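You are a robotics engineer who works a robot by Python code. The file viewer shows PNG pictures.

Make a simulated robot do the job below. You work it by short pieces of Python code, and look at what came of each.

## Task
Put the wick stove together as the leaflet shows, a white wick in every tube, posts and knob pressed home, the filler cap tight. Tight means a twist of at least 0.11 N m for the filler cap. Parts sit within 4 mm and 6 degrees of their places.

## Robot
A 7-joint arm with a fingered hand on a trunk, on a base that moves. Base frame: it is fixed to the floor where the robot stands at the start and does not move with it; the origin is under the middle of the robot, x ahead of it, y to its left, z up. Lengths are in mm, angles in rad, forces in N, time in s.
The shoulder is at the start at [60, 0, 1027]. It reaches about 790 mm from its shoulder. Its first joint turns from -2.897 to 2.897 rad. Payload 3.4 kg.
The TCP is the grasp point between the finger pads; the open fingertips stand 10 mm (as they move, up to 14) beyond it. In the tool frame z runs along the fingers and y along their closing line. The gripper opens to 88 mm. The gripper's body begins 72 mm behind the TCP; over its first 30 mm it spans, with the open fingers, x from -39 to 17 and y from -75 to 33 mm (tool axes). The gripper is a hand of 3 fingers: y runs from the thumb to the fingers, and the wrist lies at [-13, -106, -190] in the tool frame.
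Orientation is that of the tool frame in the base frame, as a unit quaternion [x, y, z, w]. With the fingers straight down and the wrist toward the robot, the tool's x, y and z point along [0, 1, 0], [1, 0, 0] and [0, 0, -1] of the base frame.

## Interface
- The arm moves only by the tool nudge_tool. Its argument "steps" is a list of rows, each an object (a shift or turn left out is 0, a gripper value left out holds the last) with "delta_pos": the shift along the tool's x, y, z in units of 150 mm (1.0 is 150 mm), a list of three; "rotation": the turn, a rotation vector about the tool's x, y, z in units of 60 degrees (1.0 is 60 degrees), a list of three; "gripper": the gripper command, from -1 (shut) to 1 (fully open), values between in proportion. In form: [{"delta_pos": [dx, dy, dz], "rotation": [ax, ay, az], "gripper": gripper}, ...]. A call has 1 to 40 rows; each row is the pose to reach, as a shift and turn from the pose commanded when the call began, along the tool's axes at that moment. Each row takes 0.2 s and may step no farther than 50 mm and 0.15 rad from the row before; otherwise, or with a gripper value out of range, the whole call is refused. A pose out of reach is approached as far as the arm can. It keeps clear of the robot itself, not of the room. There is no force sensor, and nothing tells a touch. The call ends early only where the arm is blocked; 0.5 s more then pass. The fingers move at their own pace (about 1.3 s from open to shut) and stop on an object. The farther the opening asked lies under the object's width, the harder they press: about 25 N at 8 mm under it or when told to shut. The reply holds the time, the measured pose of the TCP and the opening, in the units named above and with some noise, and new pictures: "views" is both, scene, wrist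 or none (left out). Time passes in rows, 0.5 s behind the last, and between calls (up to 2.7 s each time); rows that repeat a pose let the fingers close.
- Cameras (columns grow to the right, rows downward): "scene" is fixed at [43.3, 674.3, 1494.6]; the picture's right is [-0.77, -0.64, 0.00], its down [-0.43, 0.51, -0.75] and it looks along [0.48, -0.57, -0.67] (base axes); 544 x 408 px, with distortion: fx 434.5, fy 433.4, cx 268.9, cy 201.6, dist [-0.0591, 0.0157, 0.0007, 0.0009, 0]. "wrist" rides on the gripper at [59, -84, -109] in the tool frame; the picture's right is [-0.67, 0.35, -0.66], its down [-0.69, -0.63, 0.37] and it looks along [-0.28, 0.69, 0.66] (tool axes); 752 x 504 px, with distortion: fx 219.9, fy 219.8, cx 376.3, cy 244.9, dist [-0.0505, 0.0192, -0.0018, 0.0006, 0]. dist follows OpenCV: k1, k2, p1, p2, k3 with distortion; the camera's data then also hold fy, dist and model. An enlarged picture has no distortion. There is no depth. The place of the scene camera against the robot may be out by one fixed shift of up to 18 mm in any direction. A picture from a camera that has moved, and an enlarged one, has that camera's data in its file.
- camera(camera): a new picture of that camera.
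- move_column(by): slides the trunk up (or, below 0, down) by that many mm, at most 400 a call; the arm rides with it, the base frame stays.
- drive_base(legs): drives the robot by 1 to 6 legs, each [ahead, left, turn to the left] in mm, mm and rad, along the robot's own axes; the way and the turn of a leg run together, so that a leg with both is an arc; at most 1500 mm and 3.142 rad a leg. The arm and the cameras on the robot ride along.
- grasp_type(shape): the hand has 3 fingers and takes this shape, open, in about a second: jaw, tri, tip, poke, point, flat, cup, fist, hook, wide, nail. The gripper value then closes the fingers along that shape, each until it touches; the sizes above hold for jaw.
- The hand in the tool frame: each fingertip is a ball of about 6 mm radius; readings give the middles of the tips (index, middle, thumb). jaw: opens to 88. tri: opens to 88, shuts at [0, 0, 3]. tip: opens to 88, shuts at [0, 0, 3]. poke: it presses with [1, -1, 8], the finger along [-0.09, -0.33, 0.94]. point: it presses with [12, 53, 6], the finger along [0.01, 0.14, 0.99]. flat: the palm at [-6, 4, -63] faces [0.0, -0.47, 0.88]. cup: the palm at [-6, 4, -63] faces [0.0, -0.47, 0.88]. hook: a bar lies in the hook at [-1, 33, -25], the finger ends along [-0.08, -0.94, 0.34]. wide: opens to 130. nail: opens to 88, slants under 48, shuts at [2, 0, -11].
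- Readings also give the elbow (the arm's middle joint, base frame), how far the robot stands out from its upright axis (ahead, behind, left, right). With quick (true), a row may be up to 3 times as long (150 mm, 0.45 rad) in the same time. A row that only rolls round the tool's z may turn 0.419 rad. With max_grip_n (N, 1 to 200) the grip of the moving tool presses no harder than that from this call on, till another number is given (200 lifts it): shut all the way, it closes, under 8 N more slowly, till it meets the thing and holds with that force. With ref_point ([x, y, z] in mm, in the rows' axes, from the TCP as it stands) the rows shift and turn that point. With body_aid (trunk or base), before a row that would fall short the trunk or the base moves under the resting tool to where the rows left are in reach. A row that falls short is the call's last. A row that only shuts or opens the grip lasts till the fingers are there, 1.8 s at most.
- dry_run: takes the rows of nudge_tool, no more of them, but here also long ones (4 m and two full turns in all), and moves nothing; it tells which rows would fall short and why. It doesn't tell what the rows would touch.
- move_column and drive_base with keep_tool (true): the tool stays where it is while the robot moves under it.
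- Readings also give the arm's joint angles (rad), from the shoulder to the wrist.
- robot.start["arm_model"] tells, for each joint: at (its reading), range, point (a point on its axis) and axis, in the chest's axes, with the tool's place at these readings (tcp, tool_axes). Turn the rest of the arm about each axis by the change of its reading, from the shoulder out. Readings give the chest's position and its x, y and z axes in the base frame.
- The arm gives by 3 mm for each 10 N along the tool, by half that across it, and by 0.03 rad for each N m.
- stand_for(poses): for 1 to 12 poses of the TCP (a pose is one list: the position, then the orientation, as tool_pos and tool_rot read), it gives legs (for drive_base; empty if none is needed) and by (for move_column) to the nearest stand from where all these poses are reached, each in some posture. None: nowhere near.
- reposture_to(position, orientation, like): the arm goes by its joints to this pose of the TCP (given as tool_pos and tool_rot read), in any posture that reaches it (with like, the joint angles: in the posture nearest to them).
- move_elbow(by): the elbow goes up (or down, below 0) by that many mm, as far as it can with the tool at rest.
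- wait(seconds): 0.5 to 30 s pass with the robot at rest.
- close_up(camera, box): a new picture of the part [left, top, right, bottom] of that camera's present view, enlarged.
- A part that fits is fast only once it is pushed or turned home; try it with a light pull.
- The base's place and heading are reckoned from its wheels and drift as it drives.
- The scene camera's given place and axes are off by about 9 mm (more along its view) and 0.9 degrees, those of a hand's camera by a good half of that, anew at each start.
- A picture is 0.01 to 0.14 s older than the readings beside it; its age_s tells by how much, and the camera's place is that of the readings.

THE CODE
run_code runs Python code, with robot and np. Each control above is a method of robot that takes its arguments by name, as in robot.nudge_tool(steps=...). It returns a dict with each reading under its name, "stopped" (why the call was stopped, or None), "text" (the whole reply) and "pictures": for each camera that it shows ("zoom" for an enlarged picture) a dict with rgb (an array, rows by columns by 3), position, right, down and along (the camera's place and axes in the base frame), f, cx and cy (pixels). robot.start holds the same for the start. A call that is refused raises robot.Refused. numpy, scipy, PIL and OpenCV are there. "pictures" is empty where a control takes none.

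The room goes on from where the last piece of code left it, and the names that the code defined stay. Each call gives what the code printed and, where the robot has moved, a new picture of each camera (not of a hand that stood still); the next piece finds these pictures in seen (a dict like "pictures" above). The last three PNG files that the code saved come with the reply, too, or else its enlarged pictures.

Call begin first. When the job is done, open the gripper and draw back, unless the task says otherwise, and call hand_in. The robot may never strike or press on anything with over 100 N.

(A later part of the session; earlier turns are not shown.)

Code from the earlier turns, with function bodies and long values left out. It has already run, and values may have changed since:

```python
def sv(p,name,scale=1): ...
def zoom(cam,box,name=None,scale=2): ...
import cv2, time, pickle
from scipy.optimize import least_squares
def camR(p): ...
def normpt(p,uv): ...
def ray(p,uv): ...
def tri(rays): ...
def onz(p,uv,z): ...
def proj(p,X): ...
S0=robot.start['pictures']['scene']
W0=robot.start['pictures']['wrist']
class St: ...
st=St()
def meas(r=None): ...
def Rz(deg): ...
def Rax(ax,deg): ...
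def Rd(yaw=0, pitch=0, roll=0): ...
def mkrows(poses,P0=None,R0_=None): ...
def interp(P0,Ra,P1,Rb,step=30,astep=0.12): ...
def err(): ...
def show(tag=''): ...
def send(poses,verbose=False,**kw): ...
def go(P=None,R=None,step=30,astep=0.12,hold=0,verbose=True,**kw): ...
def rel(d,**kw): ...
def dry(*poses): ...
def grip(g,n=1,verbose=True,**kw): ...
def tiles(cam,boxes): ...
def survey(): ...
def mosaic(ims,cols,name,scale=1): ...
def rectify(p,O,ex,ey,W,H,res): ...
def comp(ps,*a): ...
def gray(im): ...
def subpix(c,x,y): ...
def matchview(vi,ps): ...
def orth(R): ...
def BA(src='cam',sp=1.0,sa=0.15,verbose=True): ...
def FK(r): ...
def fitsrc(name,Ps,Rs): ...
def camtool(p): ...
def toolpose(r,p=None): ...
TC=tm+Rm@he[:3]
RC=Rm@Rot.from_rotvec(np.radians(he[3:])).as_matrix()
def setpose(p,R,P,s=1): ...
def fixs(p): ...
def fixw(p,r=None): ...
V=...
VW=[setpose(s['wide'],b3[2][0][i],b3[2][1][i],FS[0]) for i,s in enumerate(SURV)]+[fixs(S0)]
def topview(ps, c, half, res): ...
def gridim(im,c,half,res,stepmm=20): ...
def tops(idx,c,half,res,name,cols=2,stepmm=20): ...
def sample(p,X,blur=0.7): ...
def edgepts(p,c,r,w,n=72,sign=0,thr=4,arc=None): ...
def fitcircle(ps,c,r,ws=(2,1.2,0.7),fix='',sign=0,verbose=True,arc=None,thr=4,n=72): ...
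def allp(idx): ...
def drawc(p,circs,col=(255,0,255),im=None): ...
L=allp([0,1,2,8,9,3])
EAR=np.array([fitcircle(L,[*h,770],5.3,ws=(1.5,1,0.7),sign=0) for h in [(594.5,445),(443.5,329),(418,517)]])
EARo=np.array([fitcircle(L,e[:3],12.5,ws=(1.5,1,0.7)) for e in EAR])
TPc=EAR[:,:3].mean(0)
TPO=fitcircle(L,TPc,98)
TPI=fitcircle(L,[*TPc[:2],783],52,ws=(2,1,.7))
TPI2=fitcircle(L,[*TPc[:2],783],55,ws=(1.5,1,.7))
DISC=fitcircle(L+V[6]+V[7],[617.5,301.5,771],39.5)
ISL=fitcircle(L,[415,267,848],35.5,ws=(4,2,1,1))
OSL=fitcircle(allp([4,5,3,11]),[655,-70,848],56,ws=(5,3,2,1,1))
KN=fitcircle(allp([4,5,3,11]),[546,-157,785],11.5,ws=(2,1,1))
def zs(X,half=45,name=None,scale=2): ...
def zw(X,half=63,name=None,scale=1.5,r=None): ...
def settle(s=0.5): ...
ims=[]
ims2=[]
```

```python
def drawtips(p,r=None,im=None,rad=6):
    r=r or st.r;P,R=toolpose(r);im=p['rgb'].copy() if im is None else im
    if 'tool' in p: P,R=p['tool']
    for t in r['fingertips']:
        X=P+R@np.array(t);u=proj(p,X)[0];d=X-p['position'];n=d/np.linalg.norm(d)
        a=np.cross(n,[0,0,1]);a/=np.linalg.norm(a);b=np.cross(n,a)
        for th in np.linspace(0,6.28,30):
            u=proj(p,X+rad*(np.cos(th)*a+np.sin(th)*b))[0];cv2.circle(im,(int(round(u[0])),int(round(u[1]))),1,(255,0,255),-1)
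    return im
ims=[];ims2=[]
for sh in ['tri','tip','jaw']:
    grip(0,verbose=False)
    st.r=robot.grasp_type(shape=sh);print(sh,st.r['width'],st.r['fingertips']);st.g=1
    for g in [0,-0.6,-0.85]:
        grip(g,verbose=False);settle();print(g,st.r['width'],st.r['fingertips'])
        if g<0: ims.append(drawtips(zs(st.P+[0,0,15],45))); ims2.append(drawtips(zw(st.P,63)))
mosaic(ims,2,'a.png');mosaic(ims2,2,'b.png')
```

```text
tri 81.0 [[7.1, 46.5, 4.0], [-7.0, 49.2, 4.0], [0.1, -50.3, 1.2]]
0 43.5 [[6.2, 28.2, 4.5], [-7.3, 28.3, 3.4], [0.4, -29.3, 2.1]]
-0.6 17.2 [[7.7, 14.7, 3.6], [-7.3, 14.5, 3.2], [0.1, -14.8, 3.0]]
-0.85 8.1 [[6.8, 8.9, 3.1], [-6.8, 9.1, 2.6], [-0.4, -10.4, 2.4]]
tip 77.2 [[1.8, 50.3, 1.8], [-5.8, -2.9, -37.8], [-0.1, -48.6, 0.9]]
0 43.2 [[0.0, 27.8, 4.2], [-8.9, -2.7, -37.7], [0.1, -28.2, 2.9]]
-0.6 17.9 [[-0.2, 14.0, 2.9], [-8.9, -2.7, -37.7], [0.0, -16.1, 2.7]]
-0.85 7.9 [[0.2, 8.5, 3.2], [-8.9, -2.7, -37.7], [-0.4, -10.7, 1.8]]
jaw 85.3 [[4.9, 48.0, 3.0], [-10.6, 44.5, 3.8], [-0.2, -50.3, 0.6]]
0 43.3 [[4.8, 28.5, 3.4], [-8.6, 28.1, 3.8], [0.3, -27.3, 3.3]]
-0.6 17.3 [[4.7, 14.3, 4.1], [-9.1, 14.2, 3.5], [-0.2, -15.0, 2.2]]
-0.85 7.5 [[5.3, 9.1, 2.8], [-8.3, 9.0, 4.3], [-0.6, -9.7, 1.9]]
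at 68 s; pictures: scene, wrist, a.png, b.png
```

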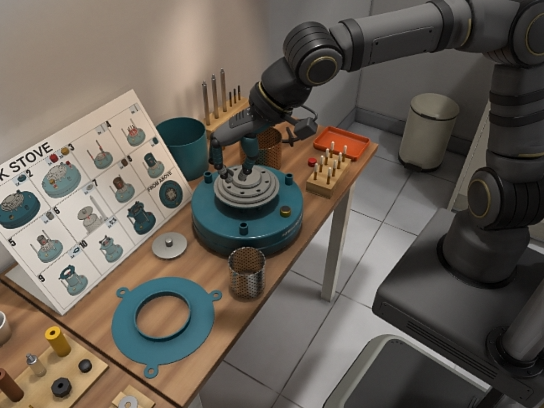

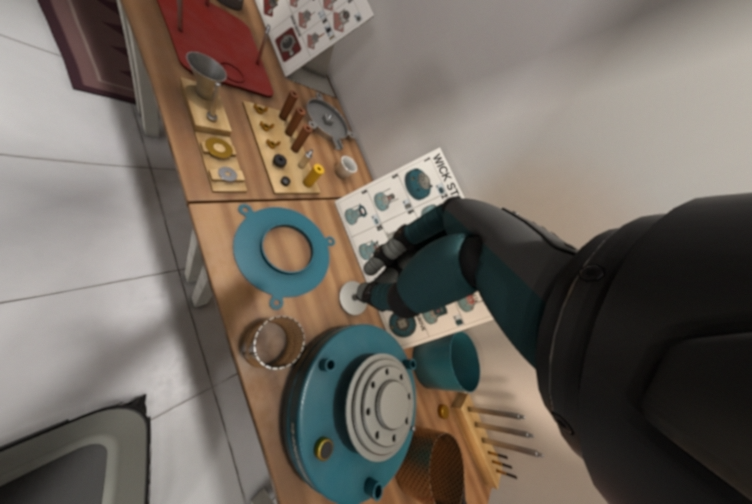

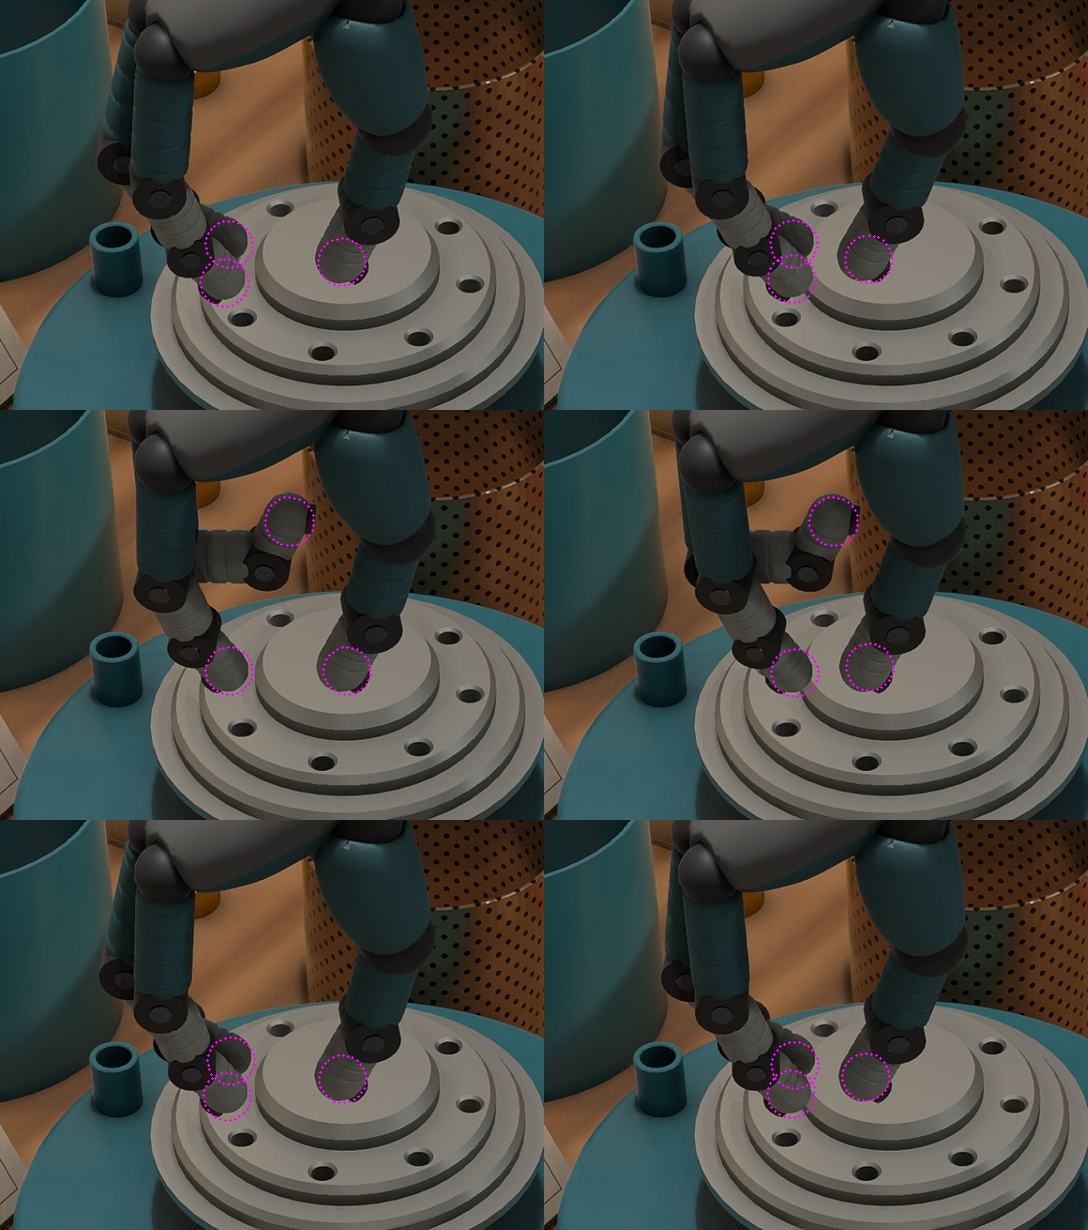

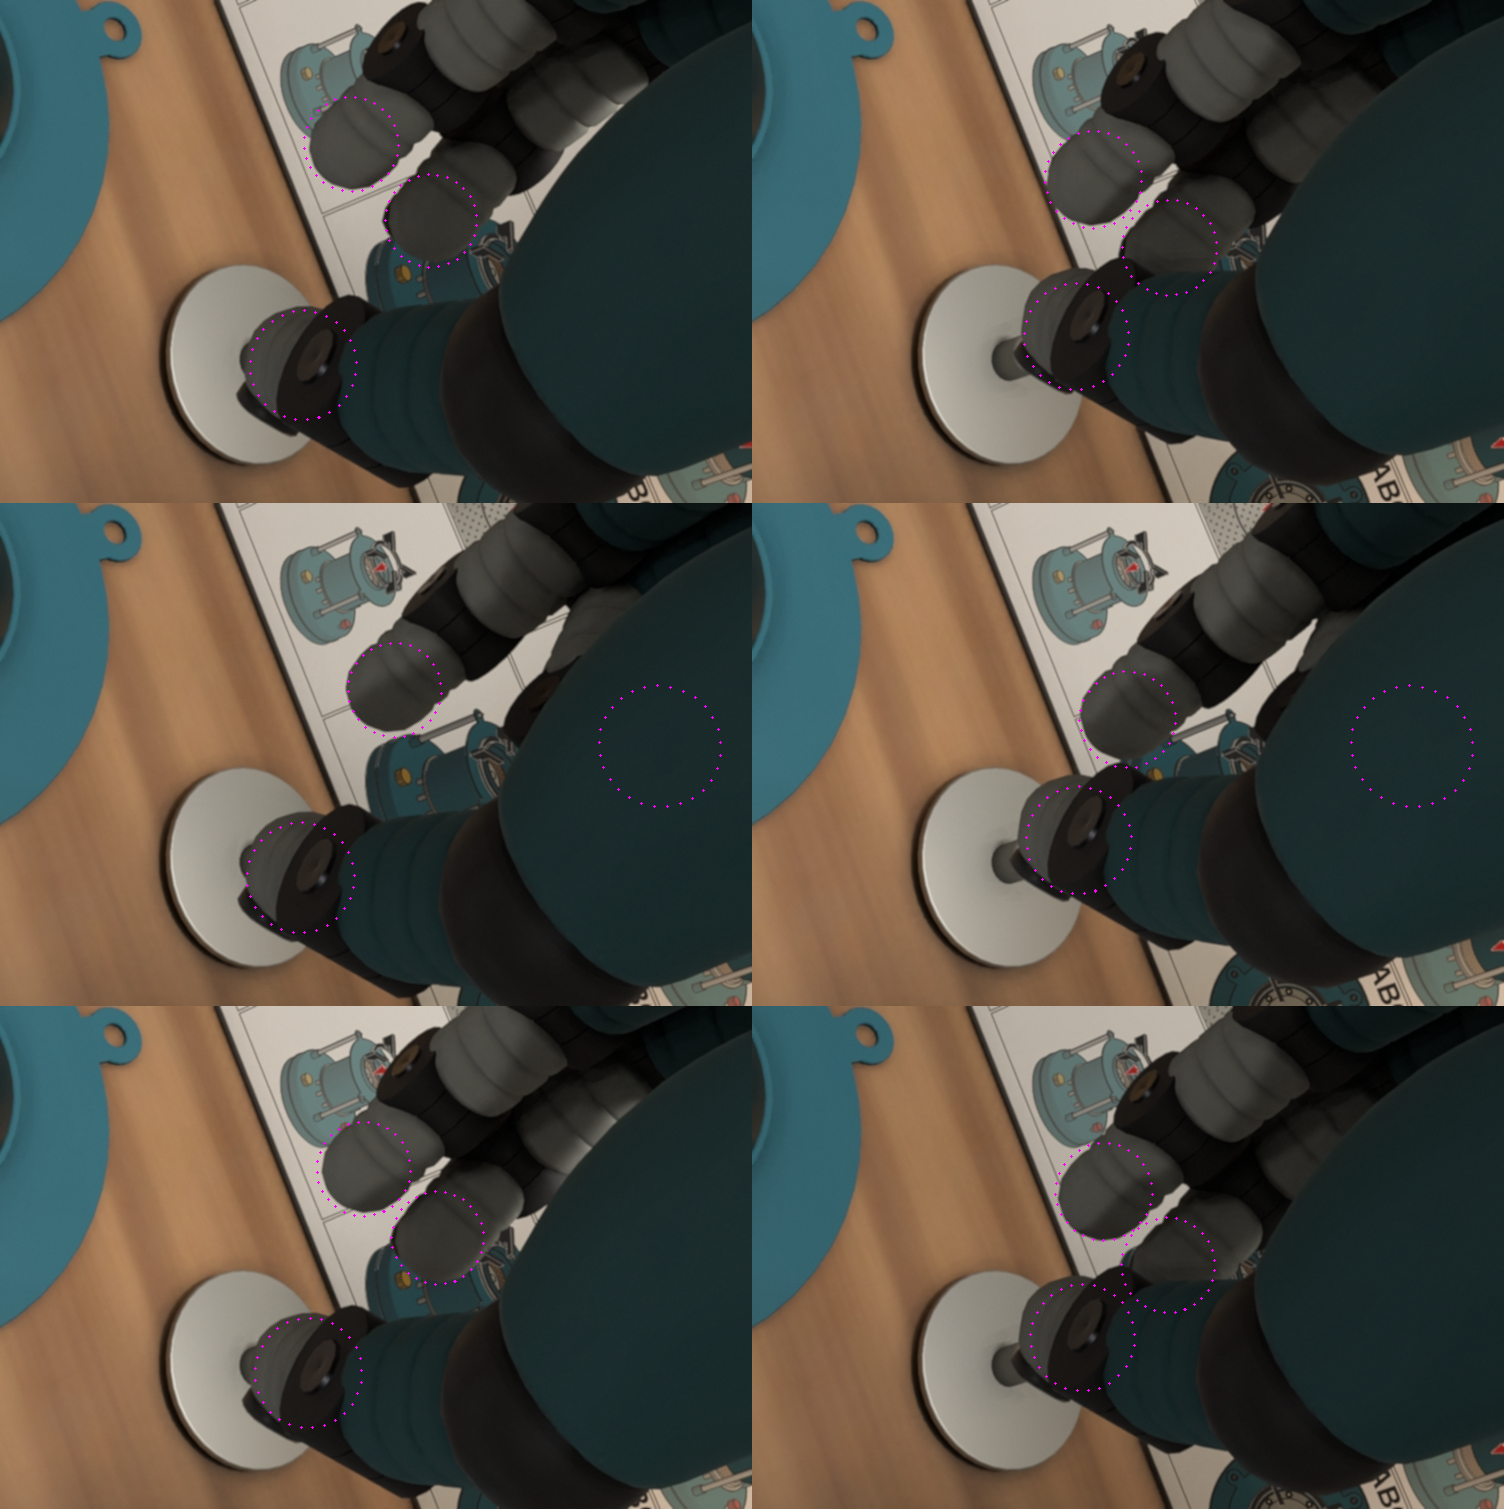

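```python
grip(0,verbose=False);st.r=robot.grasp_type(shape='tri');st.g=1;grip(-0.3)
HV=[]
for P,R in [([400,300,1080],Rd(40)),([380,220,1080],Rd(-30)),([420,100,1080],Rd(90)),([420,100,1080],Rd(40,0,-35))]:
    print(dry((P,R)))
    go(P,R);settle()
    Pt_,Rt_=toolpose(st.r);HV.append((zs(Pt_+Rt_@np.array([0,-40,-100]),100),Pt_,Rt_,st.r))
mosaic([h[0] for h in HV],2,'a.png',1.5)
```

```text
t 72.2 P [ 398.9  299.7 1079. ] err [-1.1 -0.3 -1. ] aerr [ 0.06 -0.15 -0.31] w 30.3 stop None
every row is in reach
fingertips at the last pose, as now bent (base frame): [[413.0, 318.0, 1076.0], [422.0, 307.0, 1076.0], [385.0, 285.0, 1078.0]]
 t 72.5 P [ 398.9  299.7 1079. ] err [-1.1 -0.3 -1. ] aerr [ 0.06 -0.15 -0.31] w 31.6 stop None
every row is in reach
fingertips at the last pose, as now bent (base frame): [[403.0, 215.0, 1077.0], [396.0, 203.0, 1077.0], [362.0, 230.0, 1078.0]]
 t 75.8 P [ 380.2  219.1 1079.7] err [ 0.2 -0.9 -0.3] aerr [ 0.    0.   -0.16] w 31.7 stop None
every row is in reach
fingertips at the last pose, as now bent (base frame): [[414.0, 120.0, 1077.0], [428.0, 120.0, 1077.0], [421.0, 77.0, 1078.0]]
 t 80.5 P [ 420.9   99.6 1080.8] err [ 0.9 -0.4  0.8] aerr [0.11 0.   0.11] w 31.7 stop None
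every row is in reach
fingertips at the last pose, as now bent (base frame): [[435.0, 116.0, 1073.0], [442.0, 107.0, 1081.0], [405.0, 84.0, 1078.0]]
 t 83.4 P [ 421.    99.4 1079.2] err [ 1.  -0.6 -0.8] aerr [ 0.08 -0.11  0.03] w 31.7 stop None
at 84 s; pictures: scene, wrist, a.png
```

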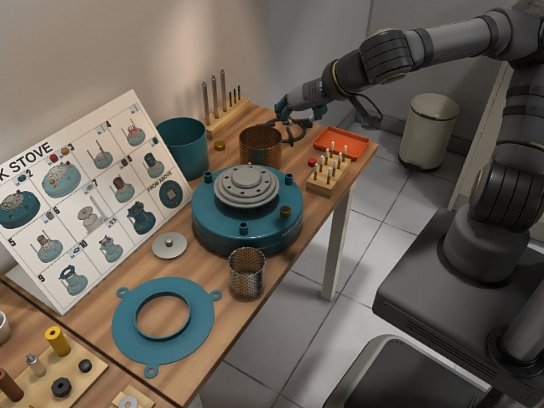

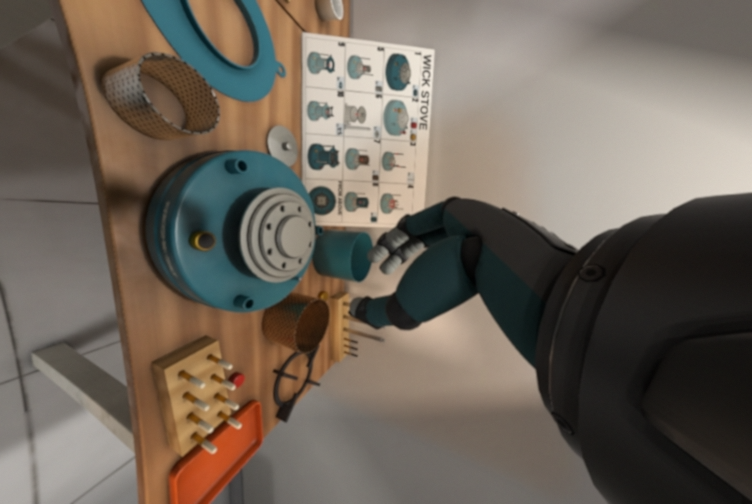

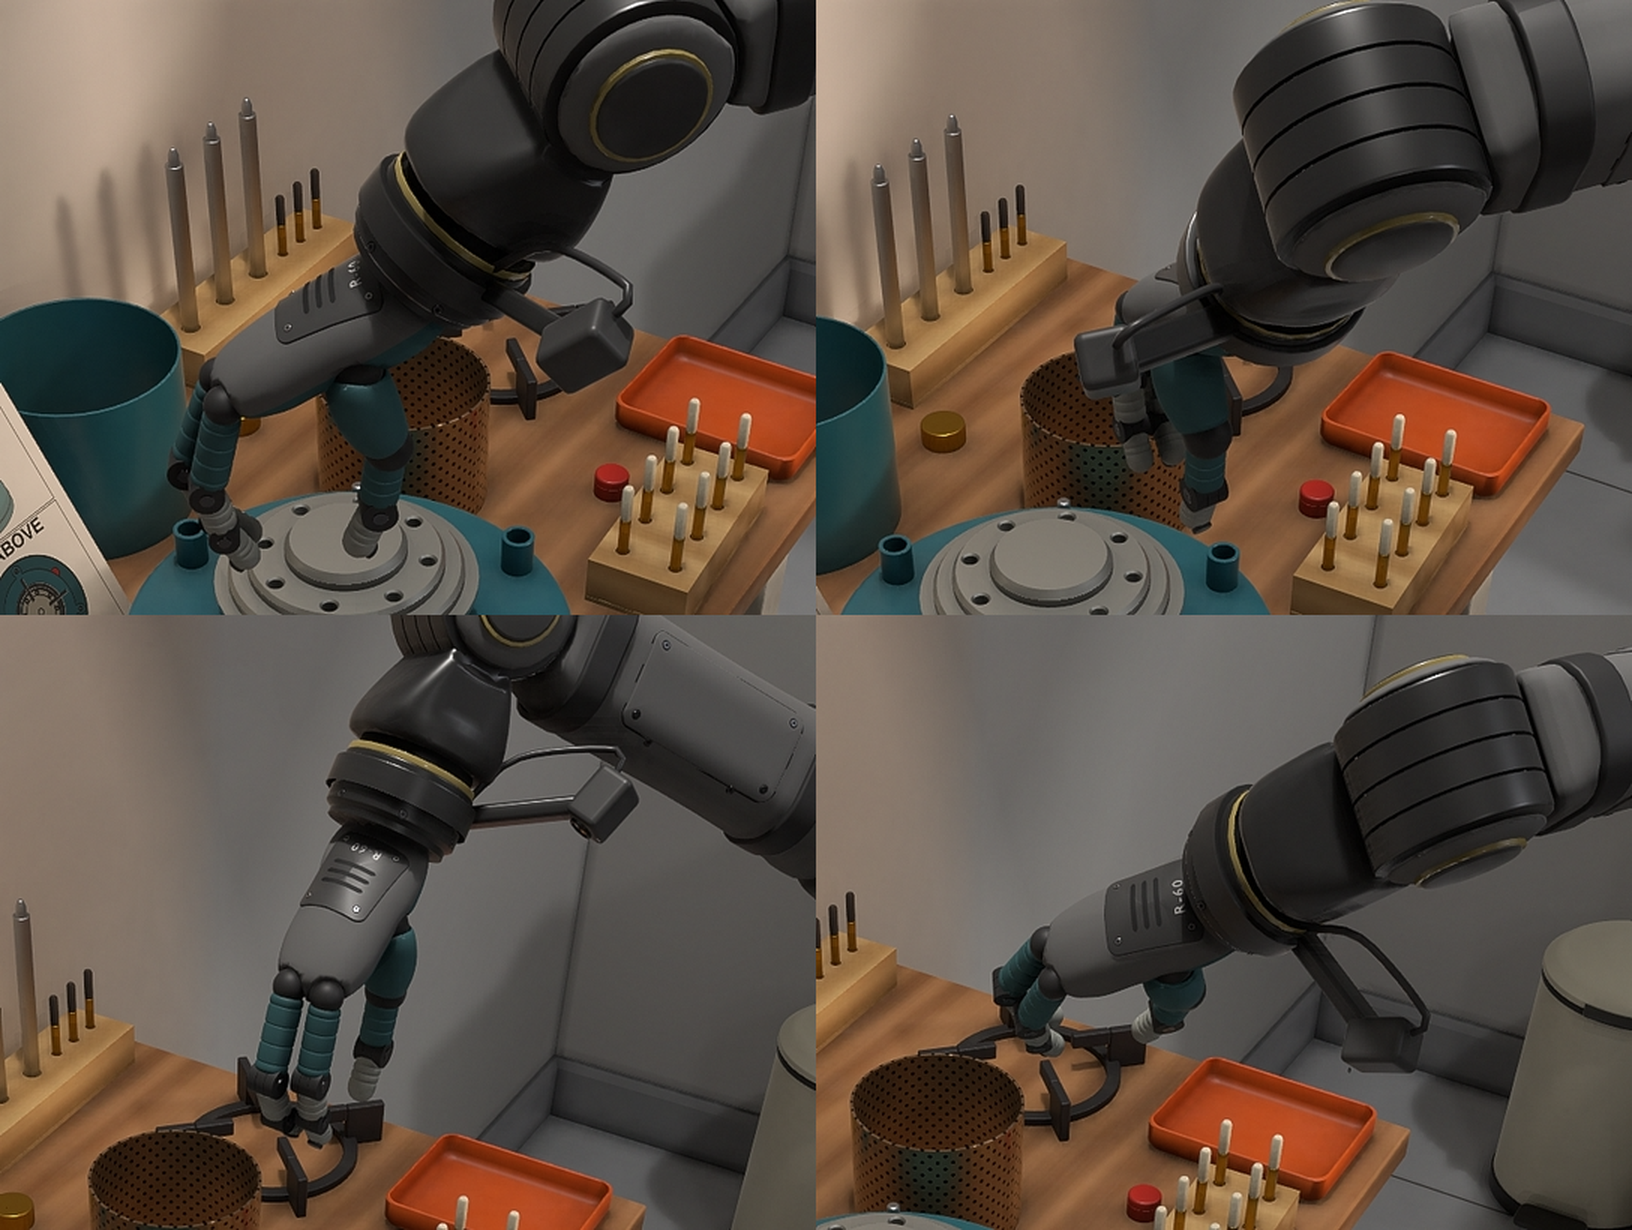

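```python
off=[(0,0),(816,0),(0,615),(816,615)]
def tritool(d):
    rs=[]
    for k,uv in d.items():
        p,P,R,_=HV[k];o,dd=ray(p,((uv[0]-off[k][0])/1.5,(uv[1]-off[k][1])/1.5));rs.append((R.T@(o-P),R.T@dd))
    return tri(rs)
for n,d in {'cam':{0:(585,345),1:(1108,358),2:(604,802),3:(1378,1040)},'ik':{0:(222,402),2:(326,994),3:(1048,980)},'mk':{0:(208,372),2:(287,983),3:(1042,938)},'ip':{0:(208,500),2:(312,1088),3:(1033,1020)},'mp':{0:(182,475),2:(267,1086),3:(1003,982)},'tm':{0:(385,455),1:(1210,440),2:(383,1000)},'ti':{0:(378,518),1:(1203,490),2:(373,1055)},'tb':{0:(363,375),2:(403,920)},'fl':{0:(445,250),2:(402,795),3:(1235,870)}}.items(): print(n,*tritool(d))
def caps(a,b,ra,rb=None,n=None):
    a=np.array(a,float);b=np.array(b,float);rb=ra if rb is None else rb
    n=n or int(np.linalg.norm(b-a)/(0.6*min(ra,rb)))+2
    return [[*(a+(b-a)*t),ra+(rb-ra)*t] for t in np.linspace(0,1,n)]
def handmodel(w=30):
    h=w/2+6;S=[]
    pip=0.45*h+25
    for x,kx in [(7,7),(-7,-14)]:
        S+=caps([x,h,3],[x,h+7,-9],6.5,7.5)+caps([x,h+7,-9],[(x+kx)/2+1,pip+ (3 if x<0 else 0),-25],7.5,9)+caps([(x+kx)/2+1,pip,-25],[kx,24,-67],9,10)
    S+=caps([0,-h,2],[0,-h*0.8-12,-16],6.5,8.5)+caps([0,-h*0.8-12,-16],[0,-h*0.45-24,-42],9,11)+caps([0,-h*0.45-24,-42],[0,-20,-72],12,17)
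    for x in [2,-18]: S+=caps([x,18,-72],[x-4,-40,-106],15,20)
    ax=np.array([0,-0.6,-0.8]);u=np.array([1.,0,0]);v=np.cross(ax,u)
    for t in [0,14,28]:
        for th in np.linspace(0,2*np.pi,16,endpoint=False):
            S.append([*(np.array([-13,-52,-118])+ax*t+30*(np.cos(th)*u+np.sin(th)*v)),12])
    S+=caps([-13,-72,-145],[-13,-106,-190],42,62)
    S+=caps([20,-70,-118],[62,-92,-120],12,12)+[[62,-93,-119,23]]+caps([62,-100,-140],[20,-85,-150],8)
    return np.array(S)
def drawspheres(p,S,P,R,im=None,col=(255,0,255)):
    im=p['rgb'].copy() if im is None else im
    m=np.zeros(im.shape[:2],np.uint8)
    for s in S:
        X=P+R@s[:3];u=proj(p,X)[0];d=(X-p['position'])@p['along']
        cv2.circle(m,(int(u[0]),int(u[1])),int(s[3]*p['f']/d),255,-1)
    cn,_=cv2.findContours(m,cv2.RETR_LIST,cv2.CHAIN_APPROX_NONE);cv2.drawContours(im,cn,-1,col,1);return im
mosaic([drawspheres(h[0],handmodel(31),h[1],h[2]) for h in HV],2,'a.png',1.5)
```

```text
cam [  61.97  -93.93 -126.61] [0.92, 0.39, 0.76, 1.3]
ik [  8.61  26.21 -67.87] [1.32, 0.43, 1.28]
mk [ -8.98  30.53 -69.06] [0.85, 0.77, 0.98]
ip [  8.45  32.42 -25.32] [0.92, 0.37, 1.0]
mp [ -8.42  44.21 -25.02] [1.06, 1.28, 1.88]
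tm [  0.15 -31.41 -39.02] [0.49, 0.55, 0.9]
ti [  0.55 -27.68 -11.98] [1.62, 1.46, 0.5]
tb [ 11.75 -24.85 -82.41] [0.34, 0.34]
fl [ -10.74  -48.6  -121.06] [5.21, 2.99, 6.04]
at 84 s; pictures: a.png
```

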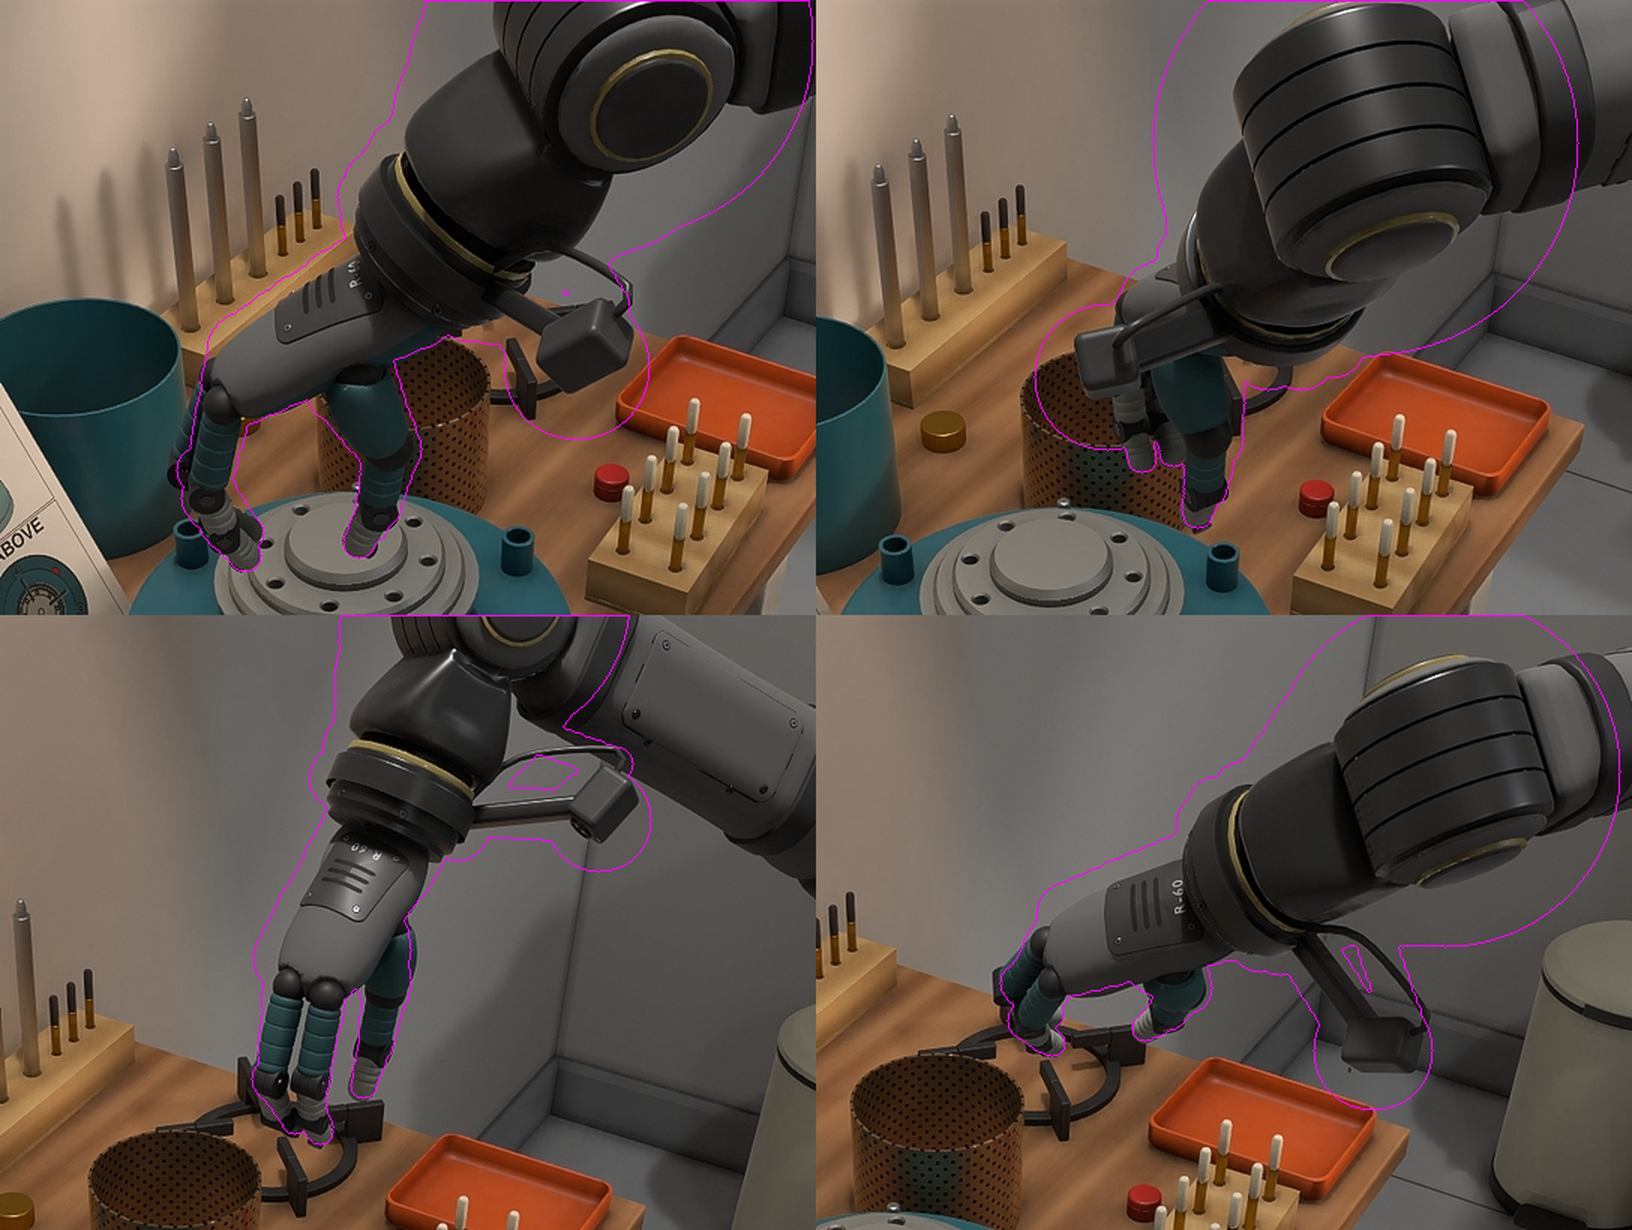

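```python
def handmodel(w=30):
    h=w/2+6;S=[]
    pip=0.45*h+23
    for x,kx,dp in [(7,8.5,0),(-7,-9,11)]:
        S+=caps([x,h,3],[x,h+7+dp*0.6,-9],6.5,7.5)+caps([x,h+7+dp*0.6,-9],[kx,pip+dp,-25],7.5,9)+caps([kx,pip+dp,-25],[kx,26+dp*0.4,-68],9,10)
    S+=caps([0,-h,2],[0,-h*0.8-11,-12],6.5,8.5)+caps([0,-h*0.8-11,-12],[0,-h*0.45-22,-39],9,11)+caps([0,-h*0.45-22,-39],[0,-20,-72],12,17)
    for x in [3,-10]: S+=caps([x,18,-72],[x-4,-40,-106],14,20)
    ax=np.array([0,-0.6,-0.8]);u=np.array([1.,0,0]);v=np.cross(ax,u)
    for t in [0,14,28]:
        for th in np.linspace(0,2*np.pi,16,endpoint=False):
            S.append([*(np.array([-13,-52,-118])+ax*t+28*(np.cos(th)*u+np.sin(th)*v)),11])
    S+=caps([-13,-72,-145],[-13,-106,-190],38,55)
    S+=caps([20,-70,-122],[62,-92,-126],11,11)+[[62,-93,-124,22]]+caps([62,-100,-140],[20,-85,-150],8)
    return np.array(S)
grip(1,verbose=False)
WT2=[[0,0,255,171],[230,0,485,171],[0,160,255,331],[230,160,485,331],[0,320,255,491],[230,320,485,491]]
def survey2(boxes=WT2):
    settle();V.append([fixw(p) for p in tiles('wrist',boxes)]);VW.append(fixw(robot.camera(camera='wrist')['pictures']['wrist']));print('view',len(V)-1)
poses=[([540,-200,950],Rd(0)),([520,-230,950],Rd(55)),([720,-150,980],Rd(0)),([740,-260,980],Rd(30)),([760,-100,1000],Rd(45)),([720,-30,1000],Rd(-25))]
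print(dry(([480,-100,1050],Rd()),*poses))
```

```text
would fall short: row 4, 5, 6, 7 (row 4: the arm is stretched; short by 40.0 mm and 0.175 rad; the last pose is in reach with the trunk moved by 50.0 mm; with body_aid the robot looks for a place from which the rows are in reach)
fingertips at the last pose, as now bent (base frame): [[770.0, -46.0, 997.0], [764.0, -58.0, 995.0], [676.0, -9.0, 999.0]]
at 89 s; pictures: scene, wrist
```

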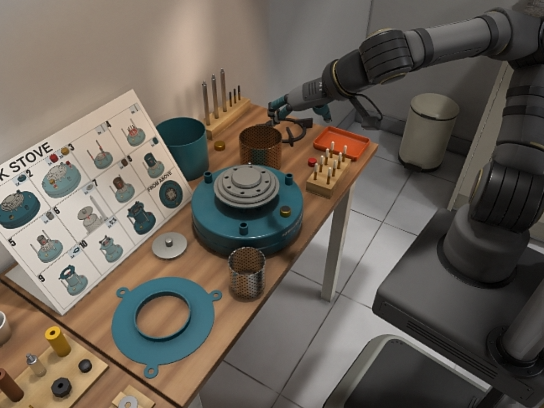

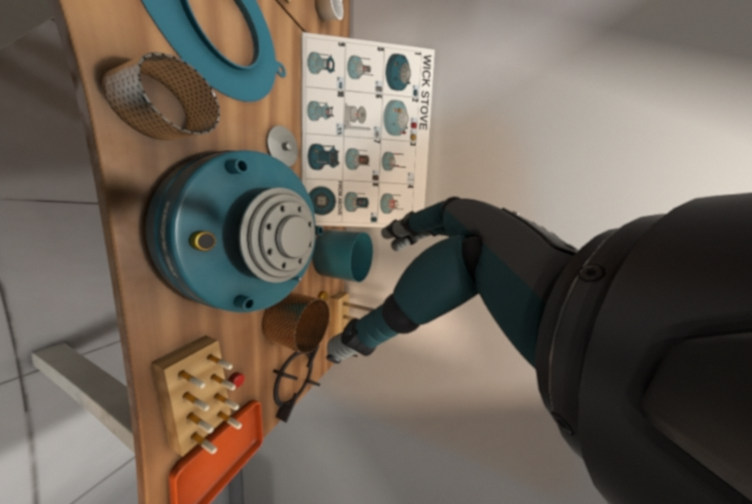

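```python
go([480,-100,1050],Rd())
for P,R in [([540,-200,950],Rd(0)),([520,-200,950],Rd(50)),([590,-130,950],Rd(-30))]:
    t=dry((P,R));print(t)
    if t.startswith('every'): go(P,R);survey2()
mosaic(VW[13:],2,'a.png')
for uv in [(373,305),(443,208),(375,315),(380,336),(324,408)]: print(uv,[onz(fixs(S0),uv,z).round() for z in (700,760,800,300)])
```

```text
t 91.3 P [ 478.6 -102.5 1049.3] err [-1.4 -2.5 -0.7] aerr [ 0.08 -0.24  0.  ] w 83.3 stop None
every row is in reach
fingertips at the last pose, as now bent (base frame): [[591.0, -194.0, 948.0], [591.0, -208.0, 946.0], [491.0, -200.0, 949.0]]
 t 93.5 P [ 540.9 -201.   948.7] err [ 0.9 -1.  -1.3] aerr [-0.   -0.16 -0.  ] w 83.3 stop None
view 13
every row is in reach
fingertips at the last pose, as now bent (base frame): [[548.0, -158.0, 948.0], [559.0, -167.0, 946.0], [488.0, -238.0, 949.0]]
 t 96.2 P [ 521.2 -200.5  949.8] err [ 1.2 -0.5 -0.2] aerr [ 0.1  -0.4   0.12] w 83.3 stop None
view 14
every row is in reach
fingertips at the last pose, as now bent (base frame): [[638.0, -150.0, 948.0], [631.0, -162.0, 946.0], [548.0, -105.0, 949.0]]
 t 99.6 P [ 591.5 -131.   950.9] err [ 1.5 -1.   0.9] aerr [-0.    0.   -0.16] w 83.3 stop None
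view 15
(373, 305) [array([197., 102., 700.]), array([185., 145., 760.]), array([177., 173., 800.]), array([ 279., -182.,  300.])]
(443, 208) [array([ 203., -296.,  700.]), array([ 190., -224.,  760.]), array([ 182., -175.,  800.]), array([ 287., -779.,  300.])]
(375, 315) [array([181., 122., 700.]), array([170., 163., 760.]), array([163., 190., 800.]), array([ 255., -152.,  300.])]
(380, 336) [array([148., 160., 700.]), array([139., 198., 760.]), array([134., 224., 800.]), array([205., -95., 300.])]
(324, 408) [array([155., 355., 700.]), array([146., 378., 760.]), array([140., 394., 800.]), array([216., 197., 300.])]
at 100 s; pictures: scene, wrist, a.png
```

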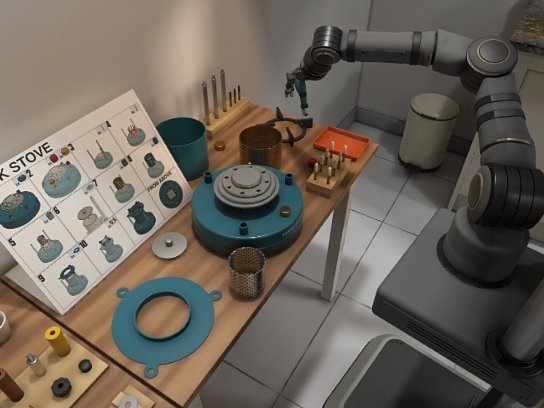

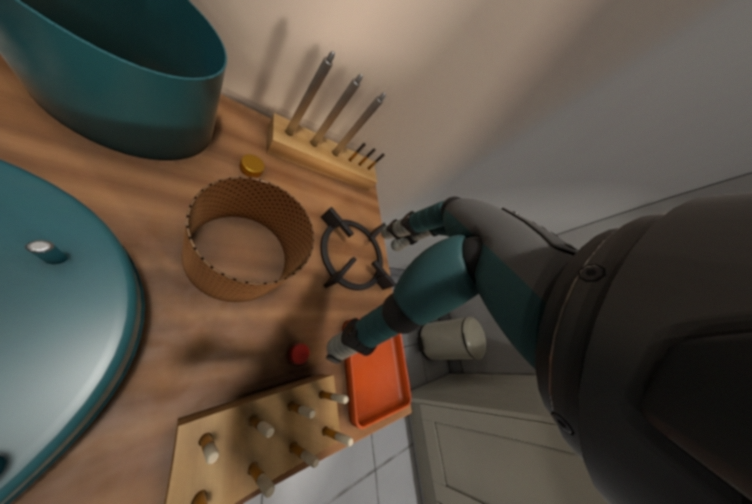

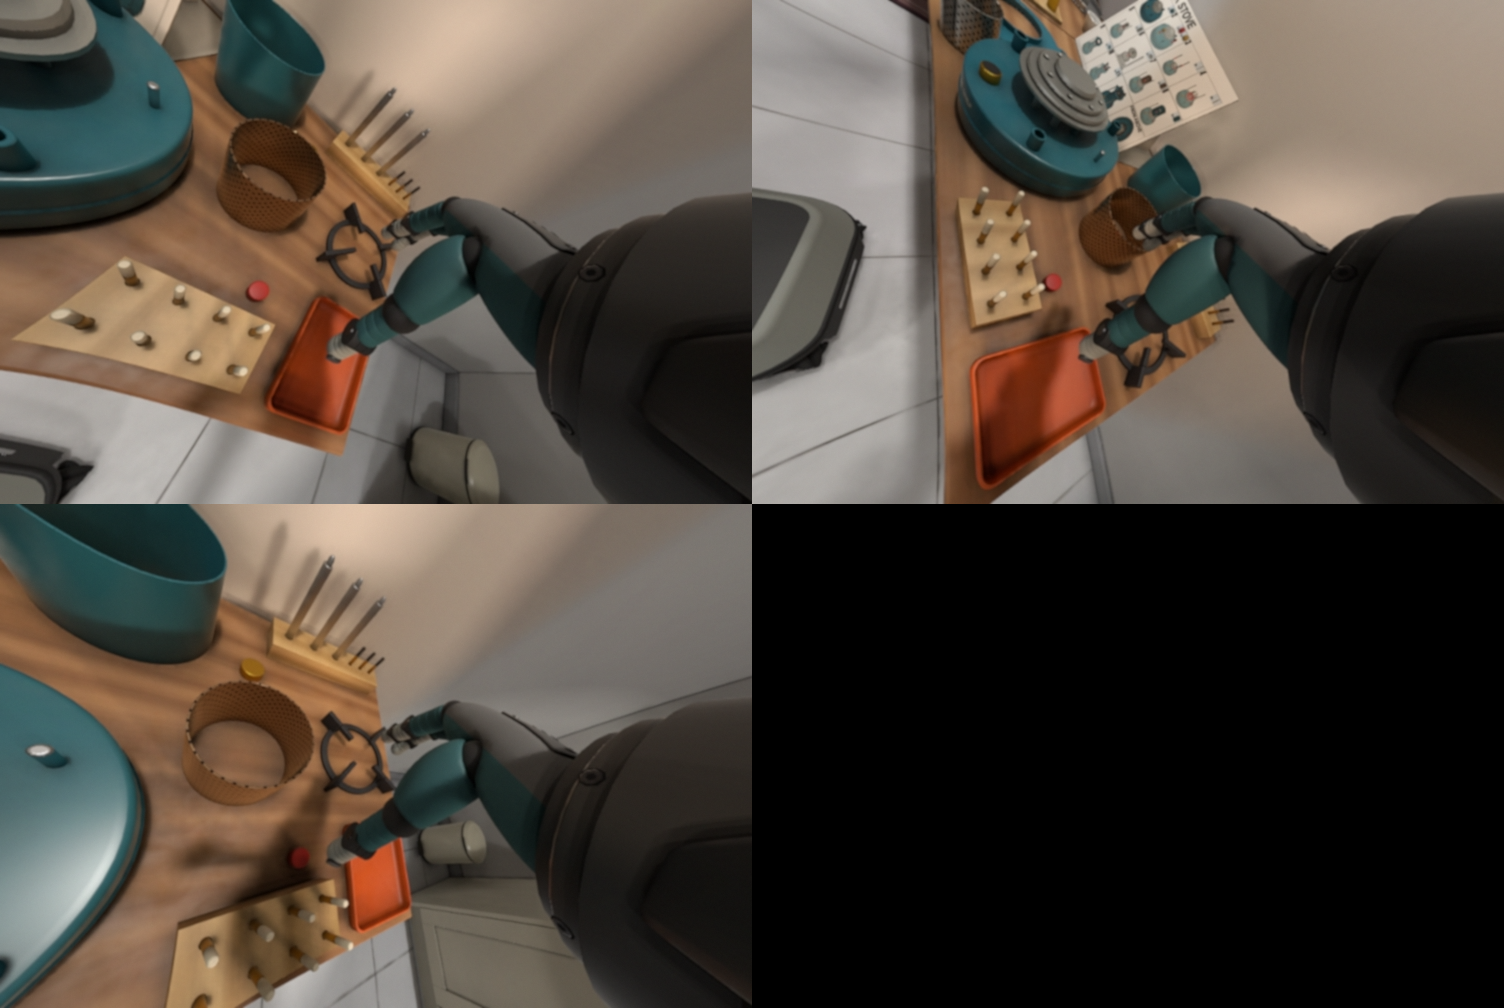

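```python
def best(ps,X,margin=25):
    out=None;bs=-1
    for p in ps:
        if (np.array(X)-p['position'])@p['along']<=0: continue
        u=proj(p,X)[0];h,w=p['rgb'].shape[:2];s=min(u[0],u[1],w-u[0],h-u[1])
        if s>bs: bs=s;out=p
    return out
def sideview(ps,c,hw,z0,z1,res,ticks=10):
    if isinstance(ps,dict): ps=[ps]
    c=np.array([c[0],c[1],z1],float);d=c-ps[0]['position'];d[2]=0;d/=np.linalg.norm(d);e=np.array([d[1],-d[0],0])
    im=comp(ps,c-e*hw,e,np.array([0,0,-1.]),2*hw,z1-z0,res)
    for z in np.arange(np.ceil(z0/ticks)*ticks,z1,ticks):
        y=int(round((z1-z)/res));cv2.line(im,(0,y),(6,y),(255,255,0),1);cv2.putText(im,str(int(z)),(7,y+4),0,0.33,(255,255,0),1)
        cv2.line(im,(int(hw/res),y-1),(int(hw/res),y+1),(0,255,0),1)
    return im
def cyledges(p,a,b,r,w,n=20,thr=3,sides=(-1,1)):
    a=np.array(a,float);b=np.array(b,float);ax=(b-a)/np.linalg.norm(b-a)
    e=np.cross((a+b)/2-p['position'],ax);e/=np.linalg.norm(e);s=np.linspace(-w,w,41);out=[]
    dist=np.linalg.norm(np.cross((a+b)/2-p['position'],ax));rr=r/np.sqrt(max(0.2,1-(r/dist)**2))
    for sg in sides:
        base=a+(b-a)*np.linspace(0,1,n)[:,None]
        X=base[:,None]+e*sg*(rr+s)[None,:,None];v,ok=sample(p,X);m=np.linalg.norm(np.gradient(v,axis=1),axis=2)/(s[1]-s[0])
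        for i in range(n):
            if not ok[i].all(): continue
            k=np.argmax(m[i])
            if k<2 or k>38 or m[i,k]<thr: continue
            aa=m[i,k-2:k+3]-m[i,k-2:k+3].min()+1e-6;ss=(aa*s[k-2:k+3]).sum()/aa.sum()
            out.append(base[i]+e*sg*(rr+ss))
    return np.array(out).reshape(-1,3)
def fitcyl(ps,c,r,z0,z1,ws=(2,1.2,0.8),tilt=False,fixr=False,verbose=True,t0=(0,0),n=20):
    zc=(z0+z1)/2;x=np.array([c[0],c[1],r,*t0],float);free=[0,1]+([] if fixr else [2])+([3,4] if tilt else [])
    for w in ws:
        Os=[];Ds=[];ids=[]
        for j,p in enumerate(ps):
            e=cyledges(p,[x[0]+x[3]*(z0-zc),x[1]+x[4]*(z0-zc),z0],[x[0]+x[3]*(z1-zc),x[1]+x[4]*(z1-zc),z1],x[2],w,n=n)
            Os+=[p['position']]*len(e);Ds+=list(e-p['position']);ids+=[j]*len(e)
        Os=np.array(Os);Ds=np.array(Ds)
        def f(y):
            z=x.copy();z[free]=y;nn=np.cross(Ds,[z[3],z[4],1]);nn/=np.linalg.norm(nn,axis=1)[:,None]
            return abs(((np.array([z[0],z[1],zc])-Os)*nn).sum(1))-z[2]
        o=least_squares(f,x[free],loss='cauchy',f_scale=0.25);x[free]=o.x
    if verbose: print('cyl',x[:3],'tilt deg',np.degrees(x[3:]),'zc',zc,'n',np.bincount(ids),'med',np.median(abs(o.fun)).round(2))
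    return x
SP=fitcyl(allp([3,5,13,14,15,6]),[603.5,40.5],3,836,848)
KNc=fitcyl(allp([12,13,14,15,3,6,7]),[547.5,-157.6],12,764,774)
CAP=fitcyl(allp([12,15,11,6,7]),[793,-43],15,763,772,ws=(4,2,1))
ims=[sideview(V[i],SP,20,815,870,0.12) for i in (13,14,15,5)]+[sideview(V[i],KNc,20,745,800,0.12) for i in (12,14,7,15)]+[sideview(V[i],CAP,20,745,800,0.12) for i in (12,15,7,11)]
mosaic(ims,4,'a.png')
tops([13,5,4,15],[480,-130,795],90,0.25,'b.png')
```

```text
cyl [604.81  39.81   3.88] tilt deg [0. 0.] zc 842.0 n [ 0  0  0 40  0  0  0 40 40  0 40  0  0  0  0  0  0 40  0  4  0  0  0  0 40  0  0  0  0  0  0 39] med 0.16
cyl [ 547.63 -157.08   11.81] tilt deg [0. 0.] zc 769.0 n [ 0  0  0 20  9 38  0  0  0  0 17 33  0  0  0  0  0 38  0  0  0  0  0  0  0 40  0  0  0  0 36] med 0.19
cyl [794.12 -43.5   15.68] tilt deg [0. 0.] zc 767.5 n [ 0  0  0  0 38  0  0  0 28 17 35 34  0  0  0  0  0 15  0  0  0  0  9  0  0  0  0 35] med 0.31
at 100 s; pictures: a.png, b.png
```

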